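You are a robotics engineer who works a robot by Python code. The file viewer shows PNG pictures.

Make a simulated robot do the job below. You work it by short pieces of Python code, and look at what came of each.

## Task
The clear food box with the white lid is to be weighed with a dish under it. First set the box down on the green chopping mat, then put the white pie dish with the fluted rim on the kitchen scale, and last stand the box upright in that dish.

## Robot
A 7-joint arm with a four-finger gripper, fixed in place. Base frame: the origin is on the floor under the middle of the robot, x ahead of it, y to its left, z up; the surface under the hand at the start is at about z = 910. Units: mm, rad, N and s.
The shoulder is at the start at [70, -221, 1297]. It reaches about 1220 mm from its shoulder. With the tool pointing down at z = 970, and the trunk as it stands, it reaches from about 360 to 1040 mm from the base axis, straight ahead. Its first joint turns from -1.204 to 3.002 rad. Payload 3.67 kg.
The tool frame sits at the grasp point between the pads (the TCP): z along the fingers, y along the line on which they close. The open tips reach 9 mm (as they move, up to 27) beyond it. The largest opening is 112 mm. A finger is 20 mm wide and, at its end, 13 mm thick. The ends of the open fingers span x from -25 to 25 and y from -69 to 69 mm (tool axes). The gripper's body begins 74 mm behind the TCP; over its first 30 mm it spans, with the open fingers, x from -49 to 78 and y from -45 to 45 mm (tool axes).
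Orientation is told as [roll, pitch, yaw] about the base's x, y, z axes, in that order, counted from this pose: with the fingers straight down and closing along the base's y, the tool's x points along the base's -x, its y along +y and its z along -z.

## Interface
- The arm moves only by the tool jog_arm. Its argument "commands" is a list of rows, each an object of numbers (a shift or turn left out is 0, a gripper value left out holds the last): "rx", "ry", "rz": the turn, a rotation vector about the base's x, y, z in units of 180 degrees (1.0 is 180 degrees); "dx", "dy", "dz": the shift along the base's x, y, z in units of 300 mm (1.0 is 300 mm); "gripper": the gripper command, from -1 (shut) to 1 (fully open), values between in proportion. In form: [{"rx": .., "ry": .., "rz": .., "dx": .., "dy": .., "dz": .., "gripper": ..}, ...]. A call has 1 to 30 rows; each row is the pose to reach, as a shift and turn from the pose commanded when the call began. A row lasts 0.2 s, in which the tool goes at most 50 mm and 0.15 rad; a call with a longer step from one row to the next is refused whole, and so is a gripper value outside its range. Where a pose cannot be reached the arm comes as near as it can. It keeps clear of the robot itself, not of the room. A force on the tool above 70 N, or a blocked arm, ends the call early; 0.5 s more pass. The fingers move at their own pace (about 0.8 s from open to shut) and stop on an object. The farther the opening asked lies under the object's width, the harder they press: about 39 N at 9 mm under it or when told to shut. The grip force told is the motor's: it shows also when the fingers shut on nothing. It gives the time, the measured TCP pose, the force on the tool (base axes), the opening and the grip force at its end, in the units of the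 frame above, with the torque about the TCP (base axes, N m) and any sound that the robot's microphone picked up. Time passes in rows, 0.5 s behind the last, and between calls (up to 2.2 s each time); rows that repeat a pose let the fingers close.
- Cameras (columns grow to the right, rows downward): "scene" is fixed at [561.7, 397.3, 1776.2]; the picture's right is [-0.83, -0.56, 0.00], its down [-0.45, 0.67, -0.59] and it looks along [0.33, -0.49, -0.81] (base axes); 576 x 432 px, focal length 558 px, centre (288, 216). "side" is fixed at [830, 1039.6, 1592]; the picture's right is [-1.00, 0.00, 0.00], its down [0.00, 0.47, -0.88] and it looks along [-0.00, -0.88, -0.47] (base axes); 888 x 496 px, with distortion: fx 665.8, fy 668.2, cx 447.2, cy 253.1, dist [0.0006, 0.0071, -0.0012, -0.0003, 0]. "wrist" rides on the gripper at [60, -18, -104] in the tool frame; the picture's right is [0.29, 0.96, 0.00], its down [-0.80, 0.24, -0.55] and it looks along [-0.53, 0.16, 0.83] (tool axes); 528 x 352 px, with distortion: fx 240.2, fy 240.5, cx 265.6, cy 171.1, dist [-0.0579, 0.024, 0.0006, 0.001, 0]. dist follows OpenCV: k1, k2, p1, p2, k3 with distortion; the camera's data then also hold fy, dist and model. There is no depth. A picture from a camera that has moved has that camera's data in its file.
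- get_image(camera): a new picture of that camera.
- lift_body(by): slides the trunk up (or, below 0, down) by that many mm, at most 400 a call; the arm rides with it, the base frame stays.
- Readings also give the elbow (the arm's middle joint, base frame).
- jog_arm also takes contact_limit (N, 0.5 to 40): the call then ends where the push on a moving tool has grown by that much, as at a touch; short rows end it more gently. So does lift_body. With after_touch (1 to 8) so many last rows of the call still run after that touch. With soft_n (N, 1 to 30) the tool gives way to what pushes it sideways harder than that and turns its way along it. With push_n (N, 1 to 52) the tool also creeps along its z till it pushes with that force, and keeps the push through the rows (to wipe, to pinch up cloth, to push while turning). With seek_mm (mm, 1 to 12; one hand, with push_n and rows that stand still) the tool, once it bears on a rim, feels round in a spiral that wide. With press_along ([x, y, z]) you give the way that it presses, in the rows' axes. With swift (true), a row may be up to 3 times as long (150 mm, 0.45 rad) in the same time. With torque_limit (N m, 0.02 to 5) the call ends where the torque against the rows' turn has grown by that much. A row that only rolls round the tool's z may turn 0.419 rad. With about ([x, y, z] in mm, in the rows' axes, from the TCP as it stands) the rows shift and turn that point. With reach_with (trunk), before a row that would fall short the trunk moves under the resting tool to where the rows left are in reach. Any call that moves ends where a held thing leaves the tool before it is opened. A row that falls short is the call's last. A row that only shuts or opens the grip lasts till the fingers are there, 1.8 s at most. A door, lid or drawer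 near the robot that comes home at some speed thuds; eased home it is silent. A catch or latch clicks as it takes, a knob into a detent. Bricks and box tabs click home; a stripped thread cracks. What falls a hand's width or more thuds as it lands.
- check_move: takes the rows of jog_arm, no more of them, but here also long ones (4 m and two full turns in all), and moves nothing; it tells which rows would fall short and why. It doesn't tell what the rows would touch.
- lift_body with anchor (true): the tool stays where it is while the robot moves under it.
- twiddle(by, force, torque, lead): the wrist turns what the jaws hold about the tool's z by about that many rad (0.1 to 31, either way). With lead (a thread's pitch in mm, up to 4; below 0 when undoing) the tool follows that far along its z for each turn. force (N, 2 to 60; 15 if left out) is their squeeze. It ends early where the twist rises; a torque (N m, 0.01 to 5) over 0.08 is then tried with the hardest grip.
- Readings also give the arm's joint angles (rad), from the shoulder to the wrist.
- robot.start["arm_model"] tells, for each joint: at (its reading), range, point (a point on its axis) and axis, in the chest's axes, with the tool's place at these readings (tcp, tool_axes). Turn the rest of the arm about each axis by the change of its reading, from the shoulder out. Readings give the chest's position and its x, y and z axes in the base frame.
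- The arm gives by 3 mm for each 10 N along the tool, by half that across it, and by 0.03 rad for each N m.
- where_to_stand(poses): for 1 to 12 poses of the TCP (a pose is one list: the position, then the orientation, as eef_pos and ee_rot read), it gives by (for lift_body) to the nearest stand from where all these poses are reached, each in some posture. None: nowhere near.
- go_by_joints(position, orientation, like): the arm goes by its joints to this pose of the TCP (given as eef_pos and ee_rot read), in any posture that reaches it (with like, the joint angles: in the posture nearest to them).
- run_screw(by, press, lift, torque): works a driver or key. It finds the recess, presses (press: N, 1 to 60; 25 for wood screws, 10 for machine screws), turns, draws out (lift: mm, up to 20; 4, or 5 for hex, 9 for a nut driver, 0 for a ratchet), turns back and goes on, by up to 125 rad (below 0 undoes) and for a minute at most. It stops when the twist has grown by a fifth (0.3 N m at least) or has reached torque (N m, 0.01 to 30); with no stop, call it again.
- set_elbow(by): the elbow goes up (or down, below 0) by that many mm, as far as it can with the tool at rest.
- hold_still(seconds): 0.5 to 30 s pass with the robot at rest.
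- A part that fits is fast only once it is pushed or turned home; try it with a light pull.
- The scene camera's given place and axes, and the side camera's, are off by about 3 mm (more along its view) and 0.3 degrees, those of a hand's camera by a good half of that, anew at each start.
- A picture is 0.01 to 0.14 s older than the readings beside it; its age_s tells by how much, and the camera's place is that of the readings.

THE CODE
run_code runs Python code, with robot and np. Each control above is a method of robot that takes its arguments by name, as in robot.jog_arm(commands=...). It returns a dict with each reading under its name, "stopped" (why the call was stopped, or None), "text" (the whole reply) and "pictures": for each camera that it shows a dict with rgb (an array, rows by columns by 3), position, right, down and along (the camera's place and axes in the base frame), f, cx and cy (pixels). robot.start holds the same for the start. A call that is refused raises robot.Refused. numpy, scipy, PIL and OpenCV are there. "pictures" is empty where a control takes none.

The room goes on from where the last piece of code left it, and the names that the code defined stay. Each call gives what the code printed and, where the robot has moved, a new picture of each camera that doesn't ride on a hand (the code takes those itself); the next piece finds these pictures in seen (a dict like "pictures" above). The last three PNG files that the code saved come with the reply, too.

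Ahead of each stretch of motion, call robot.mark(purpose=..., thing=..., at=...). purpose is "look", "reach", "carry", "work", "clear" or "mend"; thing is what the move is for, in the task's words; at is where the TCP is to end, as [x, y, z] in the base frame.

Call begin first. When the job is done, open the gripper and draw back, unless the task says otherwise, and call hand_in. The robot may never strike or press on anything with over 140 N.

Request:
begin()

```text
The code runs in /workdir/runs/start0.
clock: 0.0
eef_pos: [759.6, -445.7, 1185.2]
ee_rot: [0.0, 0.001, 0.001]
ft_force: [0.5, 0.1, 0.5]
torque: [0.0, -0.01, 0.0]
gripper_width: 112.1
gripper_force: 0.1
joint angles: [2.545, 0.251, -0.19, 1.649, -0.126, -0.86, -0.216]
elbow: [380.6, -357.1, 1691.1]
trunk travel left (down, up): [-745.0, 95.0]
chest position: [0.0, -0.7, 1297.5]
chest axes: [[1.0, -0.0002, -0.0002], [0.0002, 1.0, 0.0005], [0.0002, -0.0005, 1.0]]
at 0 s; pictures: scene, side
```

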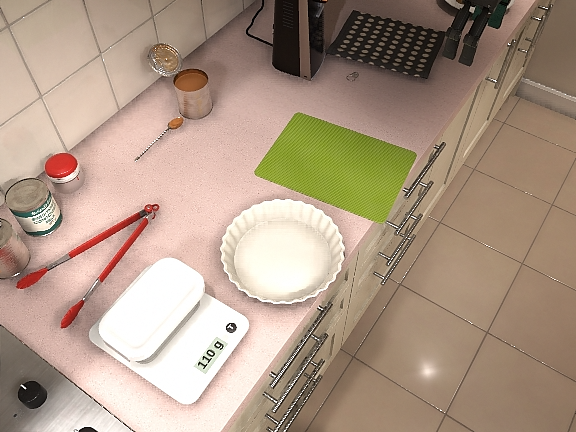

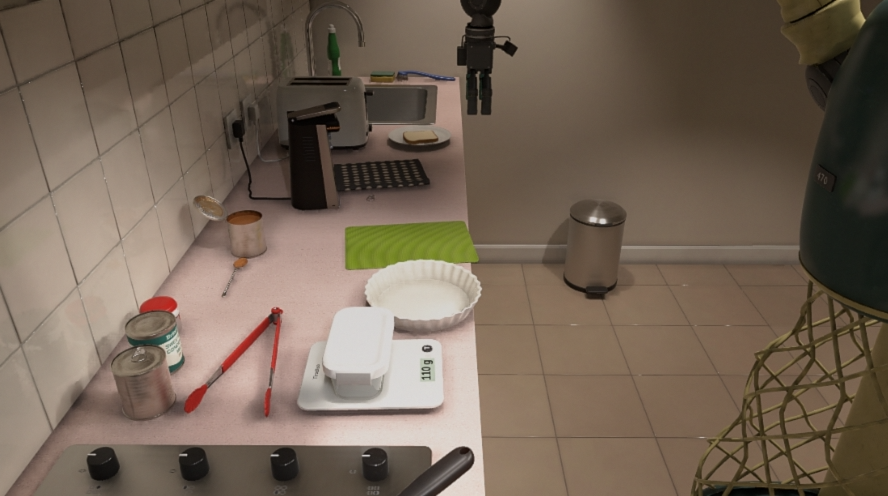

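```python
import numpy as np, cv2
from PIL import Image
st=robot.start
print(st.keys())
print(st['arm_model'])
P=st['pictures']
for k,v in P.items():
    print(k,{a:(b if a!='rgb' else b.shape) for a,b in v.items()})
w=robot.get_image(camera='wrist')
print(w['text'])
W0=w['pictures']['wrist']
print({a:(b if a!='rgb' else b.shape) for a,b in W0.items()})
def crop(pic,x0,y0,x1,y1,s,name,grid=20,pts=None):
    im=np.ascontiguousarray(pic['rgb'][y0:y1,x0:x1]).astype(np.uint8)
    im=cv2.resize(im,None,fx=s,fy=s,interpolation=cv2.INTER_CUBIC)
    if grid:
        for x in range((x0//grid+1)*grid,x1,grid):
            X=int((x-x0+.5)*s); cv2.line(im,(X,0),(X,8),(0,0,255),1); cv2.putText(im,str(x),(X-12,20),0,.4,(0,0,255),1)
        for y in range((y0//grid+1)*grid,y1,grid):
            Y=int((y-y0+.5)*s); cv2.line(im,(0,Y),(8,Y),(0,0,255),1); cv2.putText(im,str(y),(10,Y+4),0,.4,(0,0,255),1)
    if pts is not None:
        for pp,col in pts:
            for p in np.atleast_2d(pp):
                cv2.circle(im,(int(round((p[0]-x0+.5)*s-.5)),int(round((p[1]-y0+.5)*s-.5))),1,col,-1)
    Image.fromarray(im).save(name)
crop(P['scene'],70,180,370,420,4,'a.png')
crop(P['side'],280,210,500,430,5,'b.png')
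crop(W0,0,0,528,352,2,'c.png')
```

```text
dict_keys(['stopped', 'text', 'clock', 'eef_pos', 'ee_rot', 'ft_force', 'torque', 'gripper_width', 'gripper_force', 'joint angles', 'elbow', 'trunk travel left (down, up)', 'chest position', 'chest axes', 'pictures', 'arm_model'])
{'at': [2.54417, 0.25098, -0.19007, 1.64986, -0.12619, -0.85975, -0.21625], 'range': [[-1.15192, 2.96706], [-0.40143, 2.56563], [-2.56563, 2.56563], [0.03491, 2.51327], [-2.86234, 2.86234], [-2.00713, 2.00713], [-3.00197, 3.00197]], 'point': [[69.7, -135.6, 0.2], [69.7, -220.9, 0.2], [154.7, -259.6, 125.2], [381.7, -356.6, 395.2], [517.5, -391.2, 322.5], [759.1, -444.4, 109.5], [759.1, -444.4, 54.5]], 'axis': [[0.0, -1.0, 0.0005], [0.8269, -0.0003, -0.5623], [0.5447, -0.2481, 0.8011], [0.2934, 0.9513, 0.0951], [0.7401, -0.163, -0.6524], [-0.2149, -0.9766, 0.0003], [0.0003, -0.0003, -1.0]], 'slides': [False, False, False, False, False, False, False], 'tcp': [759.2, -444.5, -112.0], 'tool_axes': [[-1.0, 0.0003, -0.0003], [0.0003, 1.0, -0.0003], [0.0003, -0.0003, -1.0]]}
scene {'position': array([ 561.7,  397.3, 1776.2]), 'right': array([-0.8285, -0.5601,  0.    ]), 'down': array([-0.4521,  0.6687, -0.5903]), 'along': array([ 0.3306, -0.489 , -0.8072]), 'f': 557.9, 'cx': 288.0, 'cy': 216.0, 'age_s': 0.06, 'rgb': (432, 576, 3)}
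wrist {'position': array([ 699.6, -465.5, 1287.4]), 'right': array([-0.2873,  0.9578,  0.0013]), 'down': array([0.7979, 0.2385, 0.5536]), 'along': array([ 0.53  ,  0.1601, -0.8328]), 'f': 240.2, 'cx': 265.6, 'cy': 171.1, 'fy': 240.5, 'dist': array([-0.0579,  0.024 ,  0.0006,  0.001 ,  0.    ]), 'model': 'radial', 'age_s': 0.039, 'rgb': (352, 528, 3)}
side {'position': array([ 830. , 1039.6, 1592. ]), 'right': array([-1.e+00,  1.e-04,  0.e+00]), 'down': array([ 0.    ,  0.4693, -0.883 ]), 'along': array([-1.000e-04, -8.830e-01, -4.693e-01]), 'f': 665.8, 'cx': 447.2, 'cy': 253.1, 'fy': 668.2, 'dist': array([ 0.0006,  0.0071, -0.0012, -0.0003,  0.    ]), 'model': 'radial', 'age_s': 0.102, 'rgb': (496, 888, 3)}
taken
{'position': array([ 699.6, -465.5, 1287.4]), 'right': array([-0.2873,  0.9578,  0.0013]), 'down': array([0.7979, 0.2385, 0.5536]), 'along': array([ 0.53  ,  0.1601, -0.8328]), 'f': 240.2, 'cx': 265.6, 'cy': 171.1, 'fy': 240.5, 'dist': array([-0.0579,  0.024 ,  0.0006,  0.001 ,  0.    ]), 'model': 'radial', 'age_s': 0.039, 'rgb': (352, 528, 3)}
at 0 s; pictures: a.png, b.png, c.png
```

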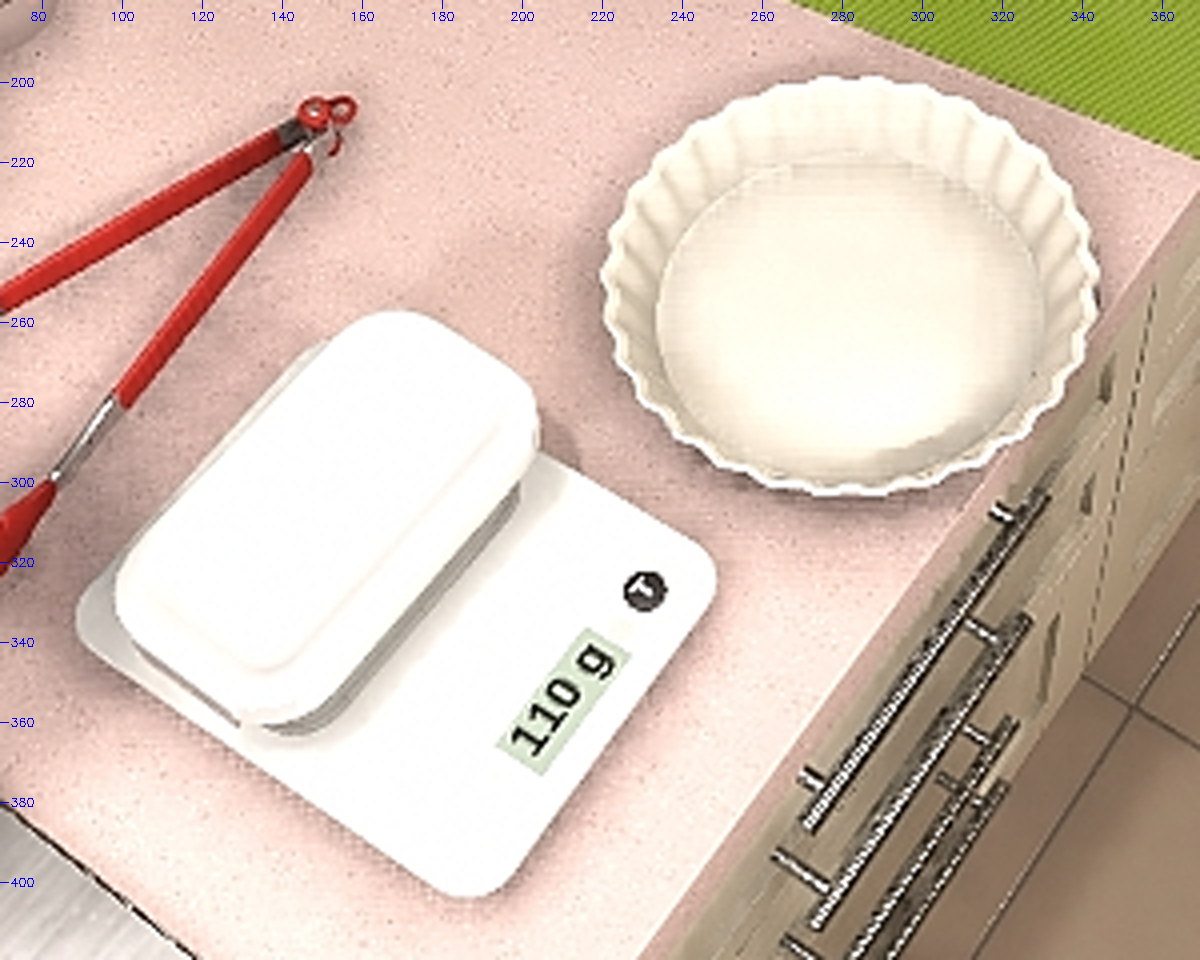

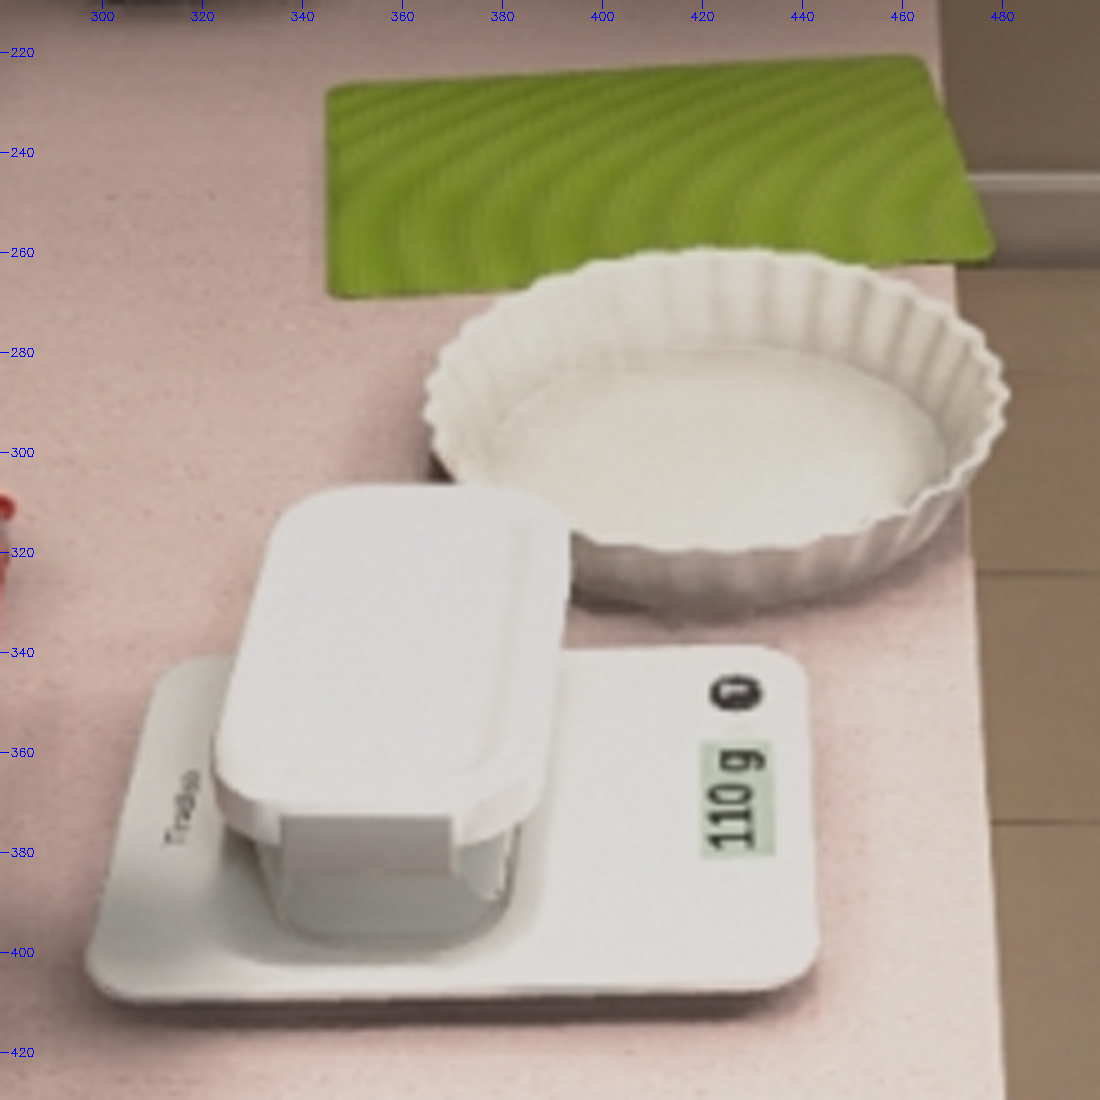

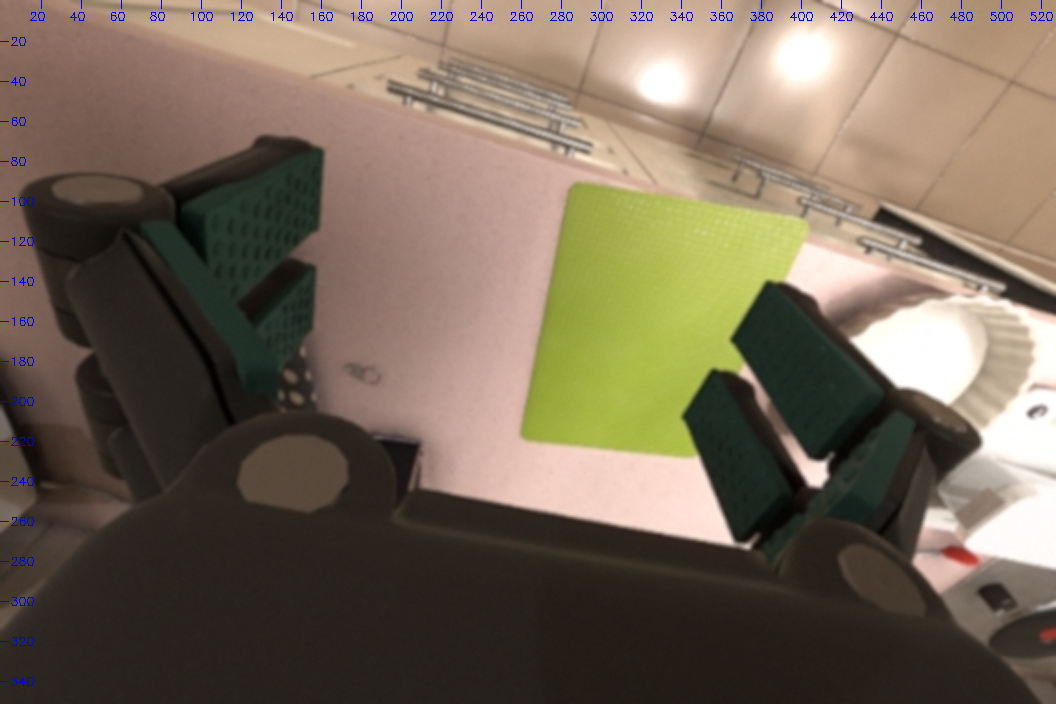

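```python
def Kd(c):
    K=np.array([[c['f'],0,c['cx']],[0,c.get('fy',c['f']),c['cy']],[0,0,1.]])
    return K,np.array(c.get('dist',np.zeros(5)),float)
def Rm(c): return np.array([c['right'],c['down'],c['along']],float)
def proj(c,X):
    X=np.atleast_2d(np.array(X,float)); K,d=Kd(c)
    Xc=(X-c['position'])@Rm(c).T
    p,_=cv2.projectPoints(Xc,np.zeros(3),np.zeros(3),K,d); return p[:,0]
def ray(c,p):
    K,d=Kd(c); u=cv2.undistortPoints(np.array(p,float).reshape(-1,1,2),K,d)[:,0]
    r=np.c_[u,np.ones(len(u))]@Rm(c); return r/np.linalg.norm(r,axis=1)[:,None]
def onz(c,p,z):
    r=ray(c,p); t=(z-c['position'][2])/r[:,2]; return c['position']+r*t[:,None]
def tri(obs):
    A=np.zeros((3,3));b=np.zeros(3)
    for c,p in obs:
        r=ray(c,p)[0];M=np.eye(3)-np.outer(r,r);A+=M;b+=M@c['position']
    X=np.linalg.solve(A,b); return X,[ (proj(c,X)[0]-p).round(1) for c,p in obs]
np.set_printoptions(precision=1,suppress=True)
S=P['scene'];D=P['side']
a=lambda x,y:(70+(x+.5)/4-.5,180+(y+.5)/4-.5)
b=lambda x,y:(280+(x+.5)/5-.5,210+(y+.5)/5-.5)
print('tare',tri([(S,a(645,591)),(D,b(735,693))]))
print('disp',tri([(S,a(588,628)),(D,b(701,742))]),tri([(S,a(630,654)),(D,b(771,741))]),tri([(S,a(541,775)),(D,b(775,856))]),tri([(S,a(496,746)),(D,b(701,857))]))
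print('mat',tri([(S,(296,111)),(D,b(326,87)),(W0,(260.5,219))]),tri([(S,(253,174)),(D,b(327,299))]),tri([(S,(417,152)),(D,b(921,54)),(W0,(285,90))]),tri([(S,(384,223.5)),(D,b(998,260)),(W0,(405,109))]))
print('mat S',onz(S,[(296,111),(253,174),(417,152),(384,223.5)],912))
print('mat D',onz(D,[b(326,87),b(327,299),b(921,54),b(998,260)],912))
from scipy.optimize import least_squares
rimS=[a(*p) for p in [(603,275),(610,240),(625,205),(636,180),(660,150),(690,124),(735,98),(780,83),(826,76),(873,77),(920,85),(965,100),(1005,122),(1042,152),(1068,190),(1088,225),(1098,268),(1098,310),(1090,352),(1082,375),(1060,400),(1030,432),(990,460),(940,483),(880,494),(825,494),(772,484),(722,468),(678,440),(640,405),(618,365),(606,320)]]
rimD=[b(*p) for p in [(424,410),(428,385),(440,358),(465,328),(500,303),(545,280),(590,265),(632,254),(680,249),(720,247),(762,249),(805,253),(850,264),(890,277),(925,295),(958,315),(983,340),(1001,365),(1010,393),(1004,422),(988,450),(965,475),(935,497),(895,517),(850,532),(790,546),(725,551),(665,550),(610,542)]]
for z in range(940,975,5):
    out=[]
    for c,pp in((S,rimS),(D,rimD)):
        X=onz(c,pp,z)
        r=least_squares(lambda q:np.hypot(X[:,0]-q[0],X[:,1]-q[1])-q[2],[870,0,100])
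        out.append((r.x,r.fun.std().round(2)))
    print(z,out)
```

```text
tare (array([863.5, 121.4, 921.8]), [array([-0.5, -0.7]), array([0.7, 0.4])])
disp (array([873.7, 146.9, 920.3]), [array([-0.6, -0.9]), array([1. , 0.5])]) (array([851.3, 146.8, 921.2]), [array([-0.3, -0.4]), array([0.5, 0.2])]) (array([849.1, 206.6, 921.4]), [array([-0.3, -0.4]), array([0.4, 0.2])]) (array([872. , 207.2, 921.2]), [array([-0.5, -0.6]), array([0.7, 0.4])])
mat (array([1064.9, -370.6,  912.1]), [array([-2.,  1.]), array([ 2.3, -0.2]), array([-1.6,  1.1])]) (array([1042.7, -182.3,  901.8]), [array([-0.9, -1.2]), array([1.2, 0.8])]) (array([ 786.7, -409.8,  912.8]), [array([-1.9,  0.9]), array([ 1.4, -0.9]), array([-1.3,  0. ])]) (array([ 757.8, -211.6,  909.6]), [array([-2.2,  0.8]), array([ 1.7, -1.3]), array([-1.4, -0.2])])
mat S [[1063.  -376.   912. ]
 [1033.7 -174.   912. ]
 [ 784.8 -415.2  912. ]
 [ 754.6 -213.8  912. ]]
mat D [[1070.3 -369.9  912. ]
 [1042.5 -167.8  912. ]
 [ 790.1 -406.2  912. ]
 [ 761.8 -201.5  912. ]]
940 [(array([873.3, -45.4, 110.9]), np.float64(0.92)), (array([876.3, -49.1, 110.9]), np.float64(0.95))]
945 [(array([871.5, -42.8, 110.3]), np.float64(0.92)), (array([875.9, -40.8, 110. ]), np.float64(0.94))]
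950 [(array([869.6, -40.1, 109.6]), np.float64(0.91)), (array([875.6, -32.4, 109.2]), np.float64(0.93))]
955 [(array([867.8, -37.5, 108.9]), np.float64(0.9)), (array([875.2, -24.1, 108.3]), np.float64(0.92))]
960 [(array([865.9, -34.8, 108.3]), np.float64(0.9)), (array([874.8, -15.7, 107.5]), np.float64(0.92))]
965 [(array([864. , -32.2, 107.6]), np.float64(0.89)), (array([874.5,  -7.4, 106.6]), np.float64(0.91))]
970 [(array([862.2, -29.5, 106.9]), np.float64(0.89)), (array([874.1,   1. , 105.8]), np.float64(0.9))]
at 0 s; pictures: none, as the robot has not moved
```

```python
def avg(cam,n=8):
    L=[robot.get_image(camera=cam)['pictures'][cam] for _ in range(n)]
    o=dict(L[0]); o['rgb']=np.mean([l['rgb'].astype(float) for l in L],0); return o
S=avg('scene');D=avg('side');W0=avg('wrist',4)
def enh(c,lo,hi):
    o=dict(c);o['rgb']=np.clip((c['rgb']-lo)/(hi-lo),0,1)*255;return o
crop(enh(S,170,255),80,245,260,410,6,'a.png',10)
crop(enh(D,100,235),290,295,450,420,7,'b.png',10)
crop(enh(D,100,235),355,250,490,340,8,'c.png',10)
```

```text
at 0 s; pictures: a.png, b.png, c.png
```

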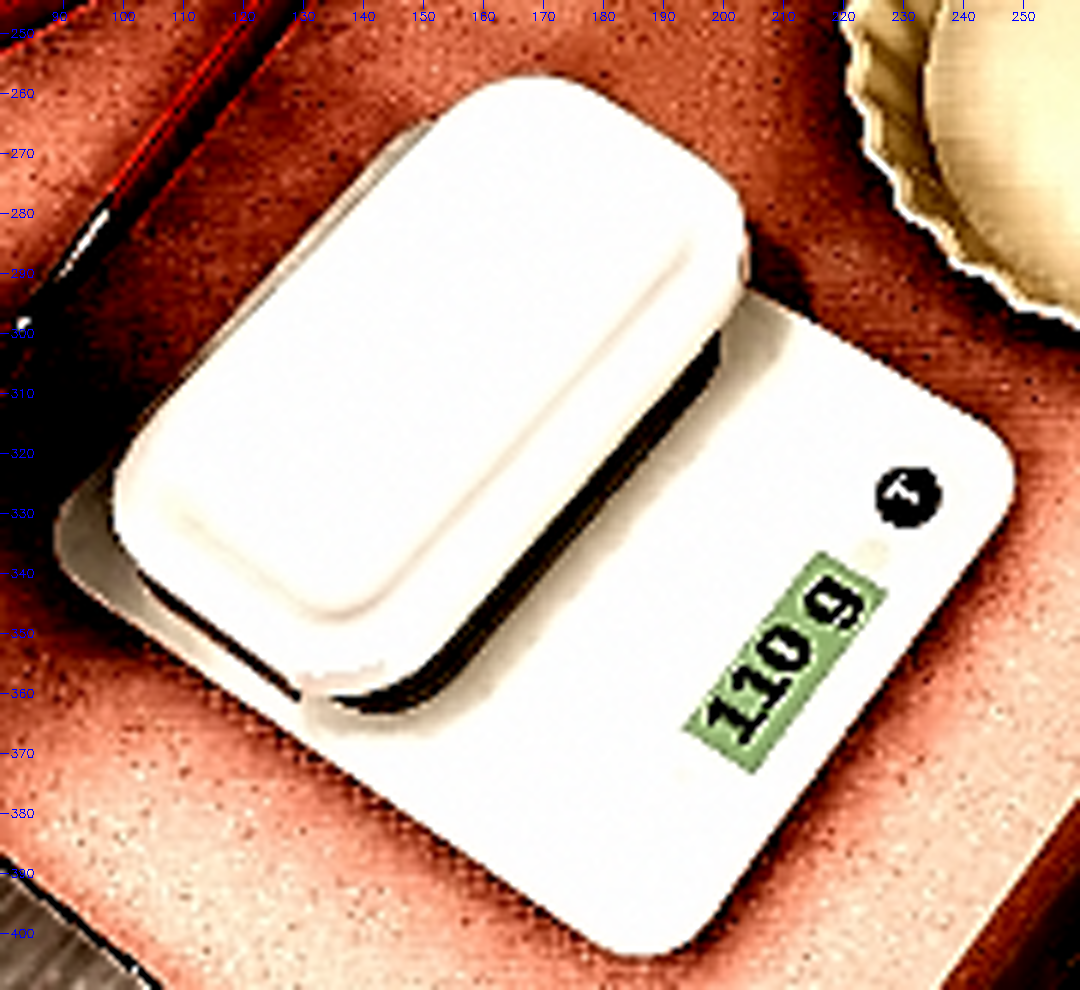

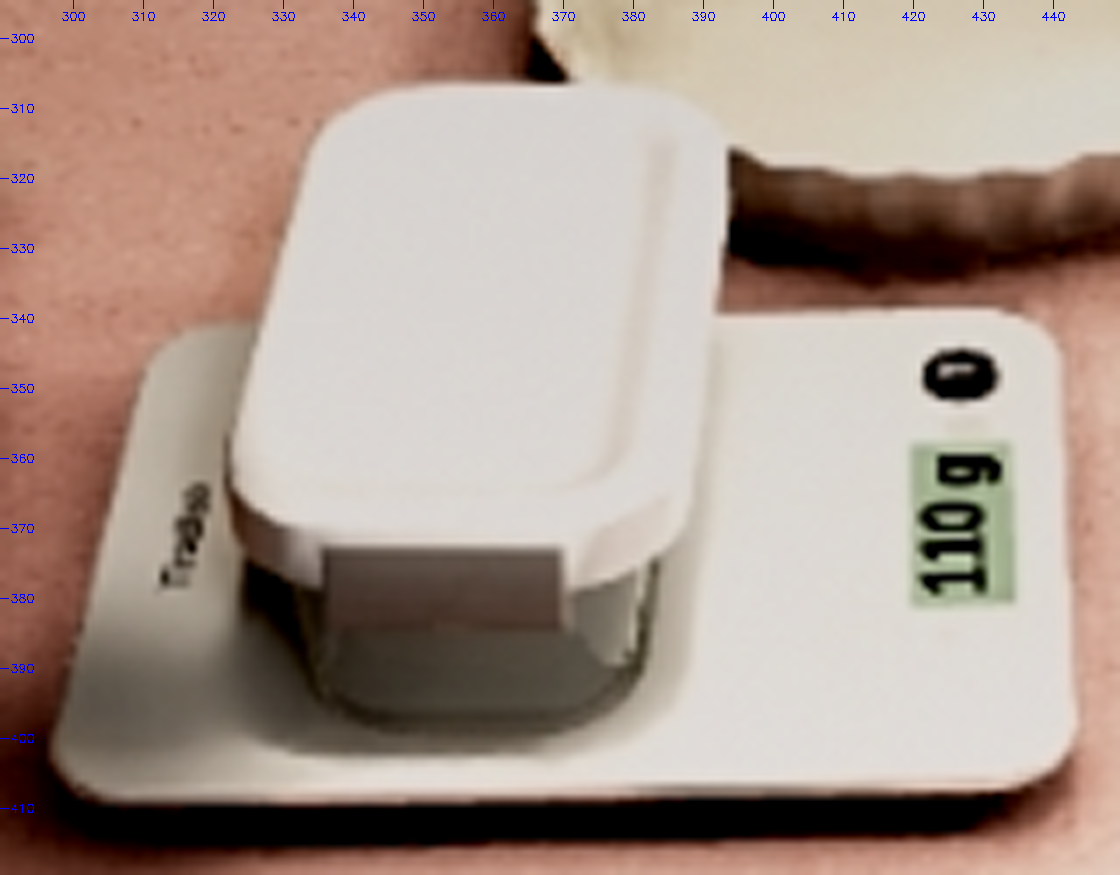

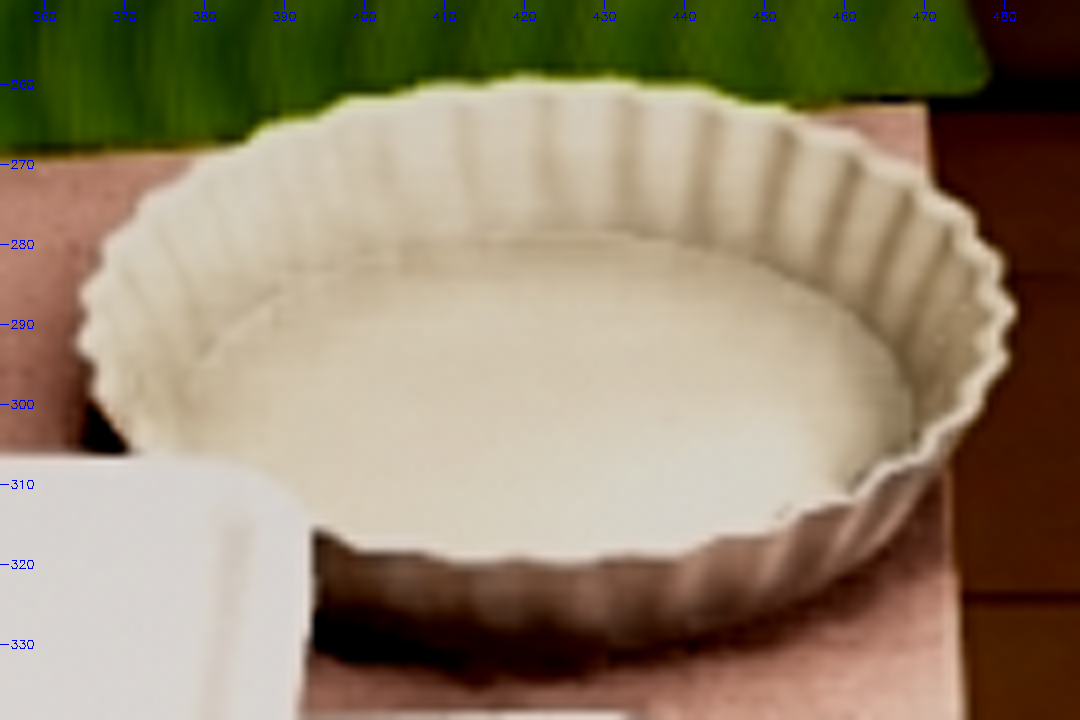

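```python
def mk(x0,y0,s): return lambda L:np.array([(x0+(x+.5)/s-.5,y0+(y+.5)/s-.5) for x,y in L])
A=mk(80,245,6);B=mk(290,295,7);C=mk(355,250,8)
def sdf(X,q):
    cx,cy,th,hx,hy,r=q
    d=X[:,:2]-[cx,cy];c,s=np.cos(th),np.sin(th)
    u=np.abs(np.c_[d@[c,s],d@[-s,c]])-[hx-r,hy-r]
    return np.linalg.norm(np.maximum(u,0),axis=1)+np.minimum(u.max(1),0)-r
lidS=A([(113,500),(120,465),(140,432),(200,367),(300,260),(400,155),(440,113),(480,85),(530,74),(575,83),(610,102),(700,162),(730,187),(745,220),(120,545),(138,568)])
lidD=B([(231,460),(240,410),(260,325),(285,230),(305,155),(325,120),(360,94),(420,83),(500,83),(580,85),(650,87),(700,105),(726,135),(728,170),(722,260),(245,500),(290,527),(570,538),(630,520),(675,490)])
scS=A([(55,540),(65,575),(90,600),(200,677),(400,810),(590,940),(640,957),(690,944),(720,912),(850,738),(1000,528),(1016,480),(1003,440),(970,414),(850,345),(760,293),(65,503),(100,465),(400,135),(430,120),(300,245)])
scD=B([(52,745),(65,780),(105,798),(300,797),(600,794),(980,788),(1040,772),(1070,740),(1076,710),(1070,550),(1061,370),(1045,330),(1000,309),(900,310),(740,315),(240,324),(190,330),(155,355),(140,385),(100,545),(65,690)])
for nm,zs,ps,q0 in(('lid',range(965,995,5),(lidS,lidD),[950,180,0,45,75,25]),('scale',range(918,932,3),(scS,scD),[950,180,0,110,80,15])):
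  for z in zs:
    out=[]
    for c,pp in zip((S,D),ps):
        X=onz(c,pp,z);r=least_squares(lambda q:sdf(X,q),q0);x=r.x.copy();x[2]=np.degrees(x[2]);out.append((x,float(r.fun.std().round(2))))
    print(nm,z,out)
print('latch',tri([(S,A([(303,690)])[0]),(D,B([(563,547)])[0])]),tri([(S,A([(137,571)])[0]),(D,B([(323,546)])[0])]))
flS=np.array([a(*p) for p in [(657,315),(665,260),(700,205),(760,168),(830,152),(900,155),(960,176),(1010,218),(1040,275),(1043,330),(668,375),(700,425)]])
flD=C([(200,360),(260,305),(330,265),(420,243),(560,231),(680,240),(780,268),(850,310),(900,360),(914,410)])
for z in (912,915,918):
    out=[]
    for c,pp in((S,flS),(D,flD)):
        X=onz(c,pp,z)
        r=least_squares(lambda q:np.hypot(X[:,0]-q[0],X[:,1]-q[1])-q[2],[870,0,100])
        out.append((r.x,float(r.fun.std().round(2))))
    print(z,out)
print('box base',onz(D,B([(320,700),(400,733),(470,737),(550,734),(610,712),(645,670),(660,560)]),926))
print('dish base',onz(D,C([(550,650),(700,635),(820,590)]),910))
print('edge',onz(D,[b(940,20),b(955,270),b(975,570),b(1005,1090)],910),onz(S,[a(640,955),a(940,530),a(1195,190)],910),onz(W0,[(40,4),(180,50),(290,84),(420,125)],910))
```

```text
lid 965 [(array([976.3, 175.1,   0.5,  51.3,  87.7,  29.9]), 0.31), (array([971.9, 147.6,   1. ,  51.7,  90.2,  30.5]), 0.8)]
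lid 970 [(array([973.7, 176.4,   0.5,  51. ,  87.2,  29.7]), 0.31), (array([970.8, 154.7,   1. ,  51.3,  89.5,  30.2]), 0.79)]
lid 975 [(array([971.2, 177.8,   0.5,  50.7,  86.6,  29.5]), 0.31), (array([969.7, 161.8,   1. ,  50.9,  88.8,  30. ]), 0.79)]
lid 980 [(array([968.6, 179.2,   0.5,  50.4,  86.1,  29.4]), 0.31), (array([968.5, 168.9,   1. ,  50.5,  88.1,  29.8]), 0.78)]
lid 985 [(array([966.1, 180.5,   0.5,  50. ,  85.5,  29.2]), 0.3), (array([967.4, 176. ,   1. ,  50.1,  87.4,  29.5]), 0.77)]
lid 990 [(array([963.5, 181.9,   0.5,  49.7,  85. ,  29. ]), 0.3), (array([966.3, 183.1,   1. ,  49.6,  86.6,  29.3]), 0.77)]
scale 918 [(array([946.3, 180.1,   1.9, 111.7,  86.2,  21.6]), 0.41), (array([949.6, 177.9,   1.7, 111.5,  87.6,  20.4]), 0.49)]
scale 921 [(array([945. , 180.9,   1.9, 111.3,  85.9,  21.5]), 0.4), (array([949. , 181.8,   1.7, 111.1,  87.2,  20.3]), 0.49)]
scale 924 [(array([943.7, 181.6,   1.9, 110.9,  85.6,  21.4]), 0.4), (array([948.5, 185.6,   1.7, 110.6,  86.8,  20.3]), 0.49)]
scale 927 [(array([942.3, 182.4,   1.9, 110.5,  85.3,  21.4]), 0.4), (array([948. , 189.4,   1.7, 110.1,  86.5,  20.2]), 0.48)]
scale 930 [(array([941. , 183.1,   1.9, 110.1,  85. ,  21.3]), 0.4), (array([947.4, 193.3,   1.7, 109.6,  86.1,  20.1]), 0.48)]
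latch (array([938.7, 264.6, 980.6]), [array([-1.8, -2.4]), array([2.6, 1.5])]) (array([990.7, 266.5, 984.1]), [array([-0.6, -0.8]), array([0.9, 0.6])])
912 [(array([873.7, -44.8,  88.9]), 0.78), (array([876.8, -42.9,  88.9]), 0.7)]
915 [(array([872.6, -43.3,  88.6]), 0.78), (array([876.6, -38.1,  88.5]), 0.7)]
918 [(array([871.5, -41.8,  88.3]), 0.78), (array([876.4, -33.3,  88.1]), 0.69)]
box base [[1000.5  244.5  926. ]
 [ 981.6  255.4  926. ]
 [ 966.4  256.7  926. ]
 [ 949.2  255.7  926. ]
 [ 937.   248.5  926. ]
 [ 930.6  234.5  926. ]
 [ 930.5  196.3  926. ]]
dish base [[872.7  52.  910. ]
 [839.1  46.1 910. ]
 [811.9  28.1 910. ]]
edge [[ 779.7 -449.5  910. ]
 [ 780.2 -196.3  910. ]
 [ 780.    29.1  910. ]
 [ 781.   298.9  910. ]] [[ 776.5  238.   910. ]
 [ 779.    25.2  910. ]
 [ 775.6 -191.1  910. ]] [[ 771.3 -755.1  910. ]
 [ 775.3 -570.6  910. ]
 [ 775.9 -403.2  910. ]
 [ 773.9 -167.9  910. ]]
at 0 s; pictures: none, as the robot has not moved
```

```python
from scipy.spatial.transform import Rotation as Ro, Slerp
from scipy.interpolate import CubicSpline
R0=np.diag([-1.,1,-1])
def ori(yaw,tilt=0): # tilt>0: fingers point toward base +x
    return Ro.from_euler('y',-tilt,degrees=True)*Ro.from_euler('z',yaw,degrees=True)
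cmd={'p':np.array(st['eef_pos'],float),'R':Ro.from_euler('xyz',st['ee_rot']),'g':1.}
def bez(ctrl,n=400):
    t=np.linspace(0,1,n)[:,None];Pn=[np.array(c,float)[None]*np.ones_like(t) for c in ctrl]
    while len(Pn)>1: Pn=[(1-t)*Pn[i]+t*Pn[i+1] for i in range(len(Pn)-1)]
    return Pn[0]
def plan(ctrl,R=None,g=None,v=42,w=.13,rspan=(0,1),gspan=(0,1),nmin=3,ramp=3):
    path=bez([cmd['p']]+list(ctrl));s=np.r_[0,np.cumsum(np.linalg.norm(np.diff(path,axis=0),axis=1))]
    R=cmd['R'] if R is None else R; rv=(R*cmd['R'].inv()).as_rotvec()
    for n in range(nmin,31):
        k=np.arange(n)+.5;vel=np.minimum(1,np.minimum(k,n-k)/ramp);u=np.cumsum(vel)/vel.sum()
        pts=np.c_[[np.interp(u*s[-1],s,path[:,i]) for i in range(3)]].T
        ur=np.clip((u-rspan[0])/(rspan[1]-rspan[0]),0,1)
        if np.diff(np.r_[0,u]).max()*s[-1]<=v and np.diff(np.r_[0,ur]).max()*np.linalg.norm(rv)<=w: break
    ug=np.clip((u-gspan[0])/(gspan[1]-gspan[0]),0,1)
    rows=[]
    for p,f,h in zip(pts,ur,ug):
        d=(p-cmd['p'])/300;r=rv*f/np.pi
        row=dict(dx=d[0],dy=d[1],dz=d[2],rx=r[0],ry=r[1],rz=r[2])
        if g is not None: row['gripper']=cmd['g']+(g-cmd['g'])*h
        rows.append({k:float(x) for k,x in row.items()})
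    return rows
def run(rows,**kw):
    global last
    last=r=robot.jog_arm(commands=rows,**kw);e=rows[-1]
    if r['stopped']:
        cmd['p']=np.array(r['eef_pos'],float);cmd['R']=Ro.from_euler('xyz',r['ee_rot'])
    else:
        cmd['p']=cmd['p']+300*np.array([e.get(k,0) for k in('dx','dy','dz')]);cmd['R']=Ro.from_rotvec(np.pi*np.array([e.get(k,0) for k in('rx','ry','rz')]))*cmd['R']
    if 'gripper' in e: cmd['g']=e['gripper']
    print(r['text']);print('stopped',r['stopped'],'cmd',cmd['p']);return r
G=lambda w:w/56-1
poses=[[966,182,978,*ori(90.7).as_euler('xyz')],[966,182,1060,*ori(90.7).as_euler('xyz')],[925,-290,965,*ori(90.7).as_euler('xyz')],[768,-38,945,*ori(90,25).as_euler('xyz')],[862,184,960,*ori(90,25).as_euler('xyz')]]
print(robot.where_to_stand(poses=[[float(x) for x in p] for p in poses])['text'])
rows=plan([[900,-100,1185],[966,182,1160],[966,182,978]],ori(90.7),rspan=(0,.85))
print(len(rows),robot.check_move(commands=rows)['text'])
# pad geometry from the wrist picture
Rt=cmd['R'].as_matrix()@R0
def ony(p,y):
    o=Rt.T@(W0['position']-cmd['p']);r=ray(W0,p)@Rt;return o+r*((y-o[1])/r[:,1])[:,None]
print(ony(np.array([(768,283),(731,340),(820,458),(885,412),(716,371),(682,417),(738,541)])/2,56))
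print(ony(np.array([(323,149),(319,229),(205,215),(315,265)])/2,-56))
```

```text
by: None
21 every row is in reach
[[ 24.2  56.   10.1]
 [  5.1  56.   10.7]
 [  8.2  56.  -36.7]
 [ 24.3  56.  -40.3]
 [ -4.9  56.    8.8]
 [-25.7  56.   10.9]
 [-22.6  56.  -35.3]]
[[ 26.9 -56.    4.2]
 [  8.1 -56.    4.9]
 [ 27.7 -56.  -40. ]
 [ -0.8 -56.    3.6]]
at 0 s; pictures: scene, side
```

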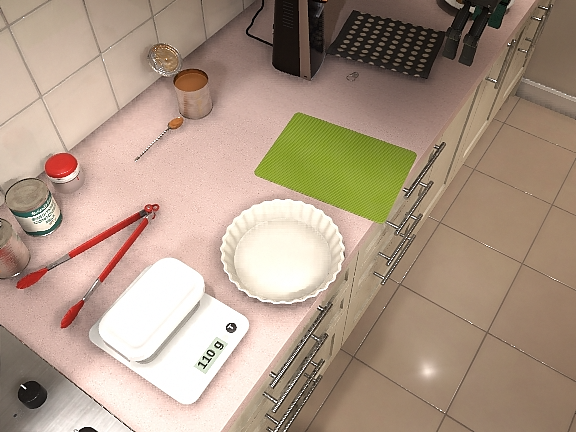

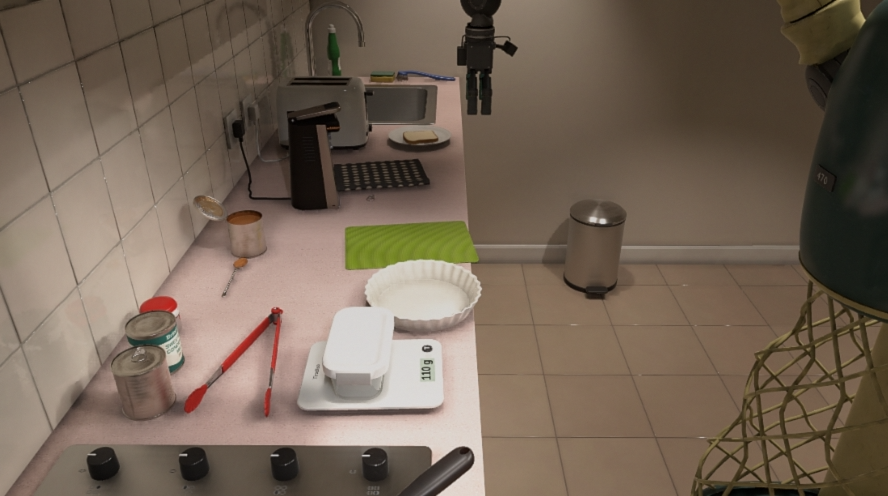

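```python
for p in poses:
    print(np.round(p,2).tolist(),robot.where_to_stand(poses=[[float(x) for x in p]])['text'])
def rowto(p,R):
    d=(np.array(p)-cmd['p'])/300;r=(R*cmd['R'].inv()).as_rotvec()/np.pi
    return {k:float(x) for k,x in zip(('dx','dy','dz','rx','ry','rz'),np.r_[d,r])}
seq=[([966,182,1050],ori(90.7)),([966,182,975],ori(90.7)),([966,182,1040],ori(90.7)),([925,-290,1040],ori(90.7)),([925,-290,960],ori(90.7)),([925,-290,1030],ori(90.7)),([740,-38,1005],ori(90,25)),([768,-38,945],ori(90,25)),([768,-38,995],ori(90,25)),([862,184,995],ori(90,25)),([862,184,958],ori(90,25)),([835,184,1020],ori(90,25)),([925,-290,1030],ori(90.7)),([925,-290,960],ori(90.7)),([970,186,1060],ori(90.7)),([970,186,980],ori(90.7))]
print(robot.check_move(commands=[rowto(*s) for s in seq])['text'])
for x in (980,990,1000,1010):
    print(x,robot.check_move(commands=[rowto([x,182,1050],ori(90.7)),rowto([x,182,975],ori(90.7))])['text'])
```

```text
[966.0, 182.0, 978.0, 0.0, 0.0, 1.58] by: None
[966.0, 182.0, 1060.0, 0.0, 0.0, 1.58] by: None
[925.0, -290.0, 965.0, 0.0, 0.0, 1.58] by: 0.0
[768.0, -38.0, 945.0, -0.44, 0.0, 1.57] by: -100.0
[862.0, 184.0, 960.0, -0.44, 0.0, 1.57] by: -100.0
every row is in reach
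980 every row is in reach
990 would fall short: row 2 (row 2: joint 2 at its end (1 is at the shoulder); short by 57.0 mm and 0.0 rad; no clear posture reaches the last pose from here; it does with the tool turned by [0.0, -0.524, 0.0] rad about the base axes; with reach_with the robot looks for a place from which the rows are in reach)
1000 would fall short: row 1, 2 (row 1: the arm is stretched; short by 14.0 mm and 0.035 rad; no clear posture reaches the last pose from here; it does with the tool turned by [0.0, -0.524, 0.0] rad about the base axes; with reach_with the robot looks for a place from which the rows are in reach)
1010 would fall short: row 1, 2 (row 1: the arm is stretched; short by 28.0 mm and 0.07 rad; no clear posture reaches the last pose from here; it does with the tool turned by [0.0, -0.524, 0.0] rad about the base axes; with reach_with the robot looks for a place from which the rows are in reach)
at 0 s; pictures: scene, side
```

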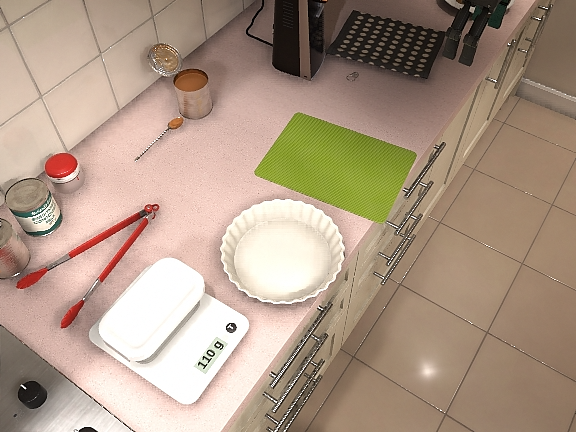

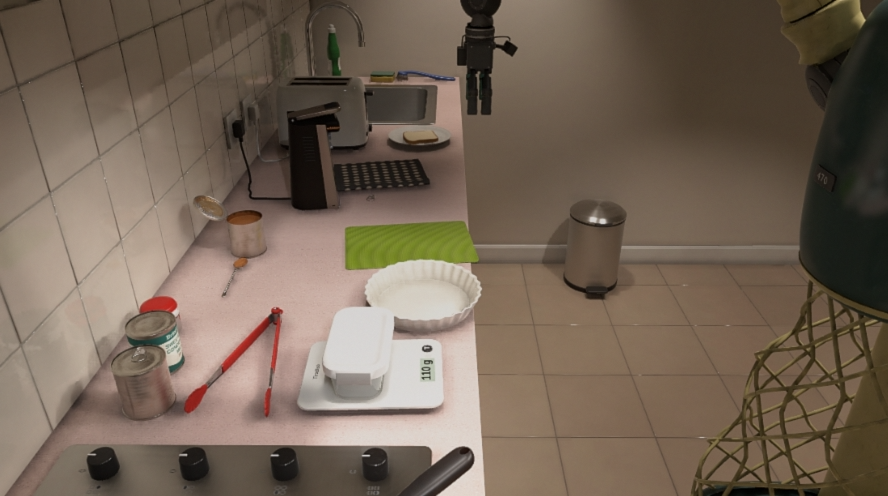

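```python
def orib(yaw,lean=10): return Ro.from_euler('z',yaw-90,degrees=True)*Ro.from_euler('x',lean,degrees=True)*Ro.from_euler('z',90,degrees=True)
rows=plan([[880,-100,1175],[966,170,1130],[966,178,1035]],orib(90.7),rspan=(0,.88))
c=robot.check_move(commands=rows+[rowto([966,180,977],orib(90.7))])['text'];print(len(rows),c)
if 'every row' in c:
    robot.mark(purpose='reach',thing='clear food box with the white lid',at=[966,180,978])
    run(rows)
    W1=avg('wrist',4);crop(W1,0,0,528,352,2,'c.png');T1=dict(last)
```

```text
20 every row is in reach
clock: 4.7
eef_pos: [965.9, 178.9, 1035.3]
ee_rot: [0.004, -0.175, 1.582]
ft_force: [-0.1, 0.1, 0.8]
torque: [0.01, 0.05, -0.02]
gripper_width: 112.1
gripper_force: 0.0
joint angles: [1.822, -0.234, 0.524, 0.672, -0.316, -1.131, -1.103]
elbow: [565.7, -81.7, 1390.5]
joints allow a turn about the tool's z of: [2.967, -2.094]
trunk travel left (down, up): [-745.0, 95.0]
chest position: [0.0, -0.2, 1297.5]
chest axes: [[1.0, 0.0002, -0.0002], [-0.0002, 1.0, 0.0], [0.0002, 0.0, 1.0]]
stopped None cmd [ 966.  178. 1035.]
at 5 s; pictures: scene, side, c.png
```

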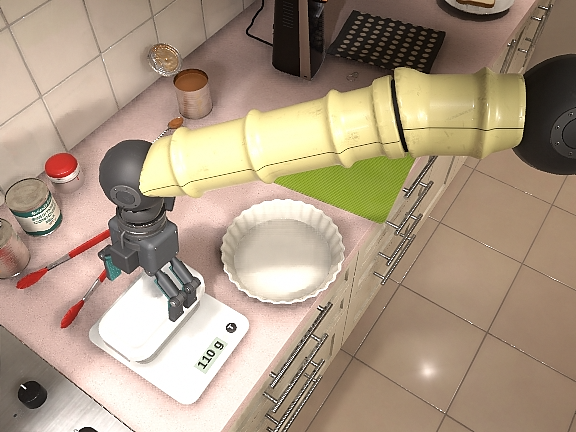

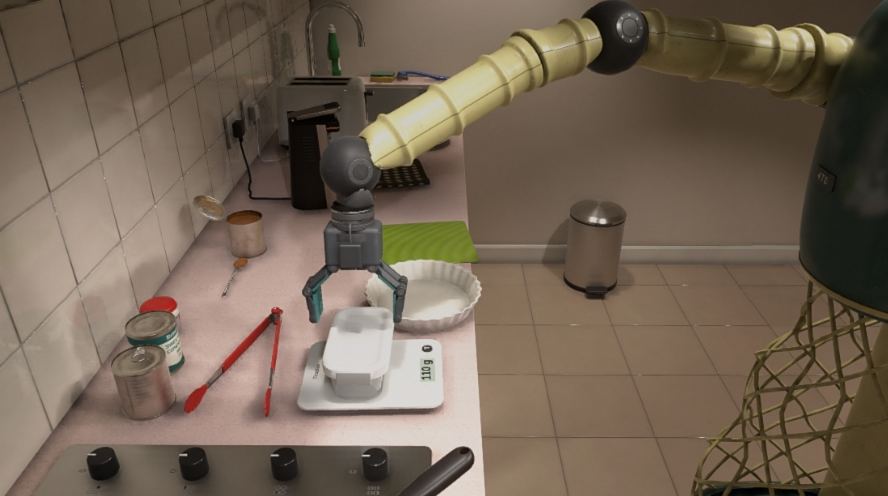

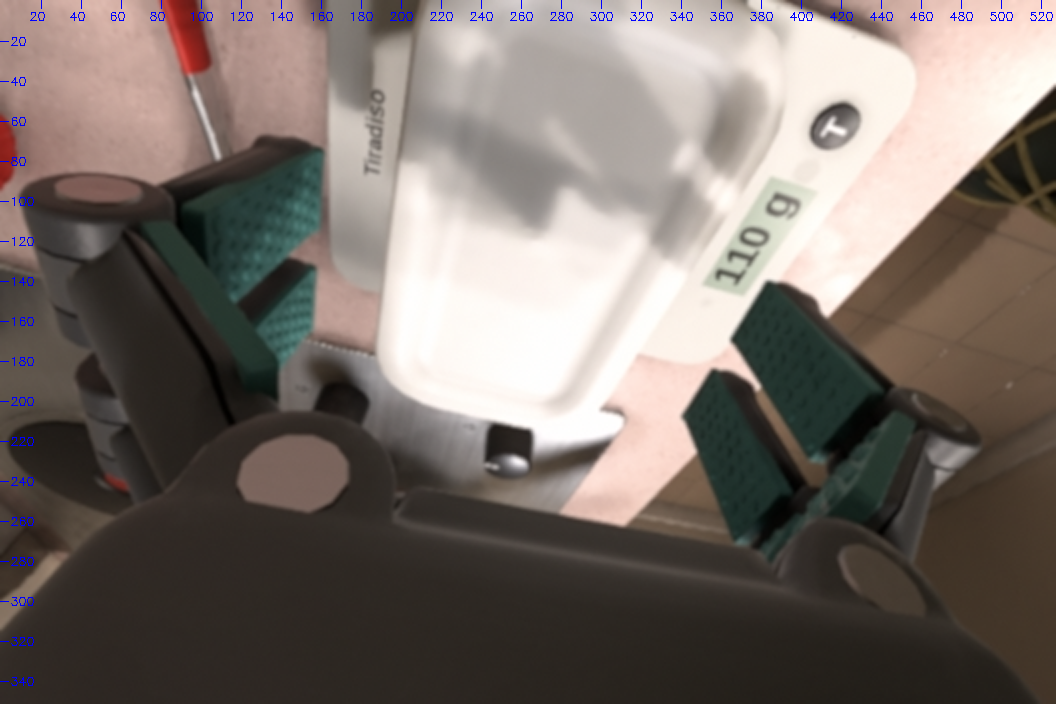

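```python
H=mk(0,0,2)
lidW=H([(420,5),(408,100),(396,200),(383,300),(378,355),(390,385),(425,404),(490,417),(550,424),(590,411),(620,382),(670,305),(720,230),(770,148),(785,90),(775,35),(745,3)])
for z in (980,984,988,992):
    X=onz(W1,lidW,z);r=least_squares(lambda q:sdf(X,q),[966,180,0,50,85,29]);x=r.x.copy();x[2]=np.degrees(x[2]);print(z,x,r.fun.std())
print('tare',tri([(S,a(645,591)),(D,b(735,693)),(W1,H([(835,126)])[0])]))
for z in (921,925):
    print(onz(W1,H([(835,126),(771,177),(818,191),(745,297),(702,284)]),z))
    print(onz(W1,H([(328,20),(328,230),(375,290),(690,364),(905,105),(850,15)]),z))
print(onz(W1,H([(1050,88),(850,298),(630,522)]),910))
def rr(q,z,n=20):
    cx,cy,th,hx,hy,r=q;o=[]
    for k,(sx,sy) in enumerate(((1,1),(-1,1),(-1,-1),(1,-1))):
        t=np.linspace(k*np.pi/2,(k+1)*np.pi/2,8);o+=list(np.c_[sx*(hx-r)+r*np.cos(t),sy*(hy-r)+r*np.sin(t)])
    o=np.array(o+[o[0]]);s=np.r_[0,np.cumsum(np.linalg.norm(np.diff(o,axis=0),axis=1))];u=np.arange(0,s[-1],4);o=np.c_[np.interp(u,s,o[:,0]),np.interp(u,s,o[:,1])]
    c,s=np.cos(th),np.sin(th);o=o@np.array([[c,s],[-s,c]])+[cx,cy];return np.c_[o,np.full(len(o),z)]
L=rr([966,182,.012,50,85.5,29],987)
crop(W1,140,0,470,240,3,'c.png',pts=[(proj(W1,L),(255,0,0))])
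Rt=Ro.from_euler('xyz',T1['ee_rot']).as_matrix()@R0
tips=np.array([[x,y,9] for x in(-25,25) for y in(-69,-56,56,69)])@Rt.T+T1['eef_pos']
crop(seen['side'],280,240,450,420,6,'b.png',pts=[(proj(D,L),(255,0,0)),(proj(D,tips),(255,255,0))])
crop(seen['scene'],80,220,260,400,6,'a.png',pts=[(proj(S,L),(255,0,0)),(proj(S,tips),(255,255,0))])
```

```text
980 [960.  197.8  -0.5  53.   92.8  33.3] 1.111146210585786
984 [960.7 195.2  -0.5  51.6  90.2  32.4] 1.0805571889458017
988 [961.4 192.6  -0.5  50.1  87.7  31.5] 1.0499681673088146
992 [962.1 189.9  -0.5  48.7  85.1  30.6] 1.0193791456722423
tare (array([861.7, 128. , 929. ]), [array([-2.5,  1.1]), array([ 1.6, -0.8]), array([ 1.8, -4. ])])
[[855.9 132.  921. ]
 [867.2 158.9 921. ]
 [843.7 157.6 921. ]
 [840.  219.5 921. ]
 [865.7 219.6 921. ]]
[[1056.5  157.4  921. ]
 [1054.5  249.8  921. ]
 [1028.7  280.1  921. ]
 [ 841.7  273.9  921. ]
 [ 835.7  116.6  921. ]
 [ 877.3   98.9  921. ]]
[[858.4 131.4 925. ]
 [869.5 157.8 925. ]
 [846.4 156.5 925. ]
 [842.9 217.2 925. ]
 [868.  217.3 925. ]]
[[1055.1  156.3  925. ]
 [1053.1  246.9  925. ]
 [1027.8  276.7  925. ]
 [ 844.5  270.6  925. ]
 [ 838.6  116.3  925. ]
 [ 879.4   98.9  925. ]]
[[779.4  95.2 910. ]
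 [777.2 207.1 910. ]
 [778.  490.  910. ]]
at 5 s; pictures: c.png, b.png, a.png
```

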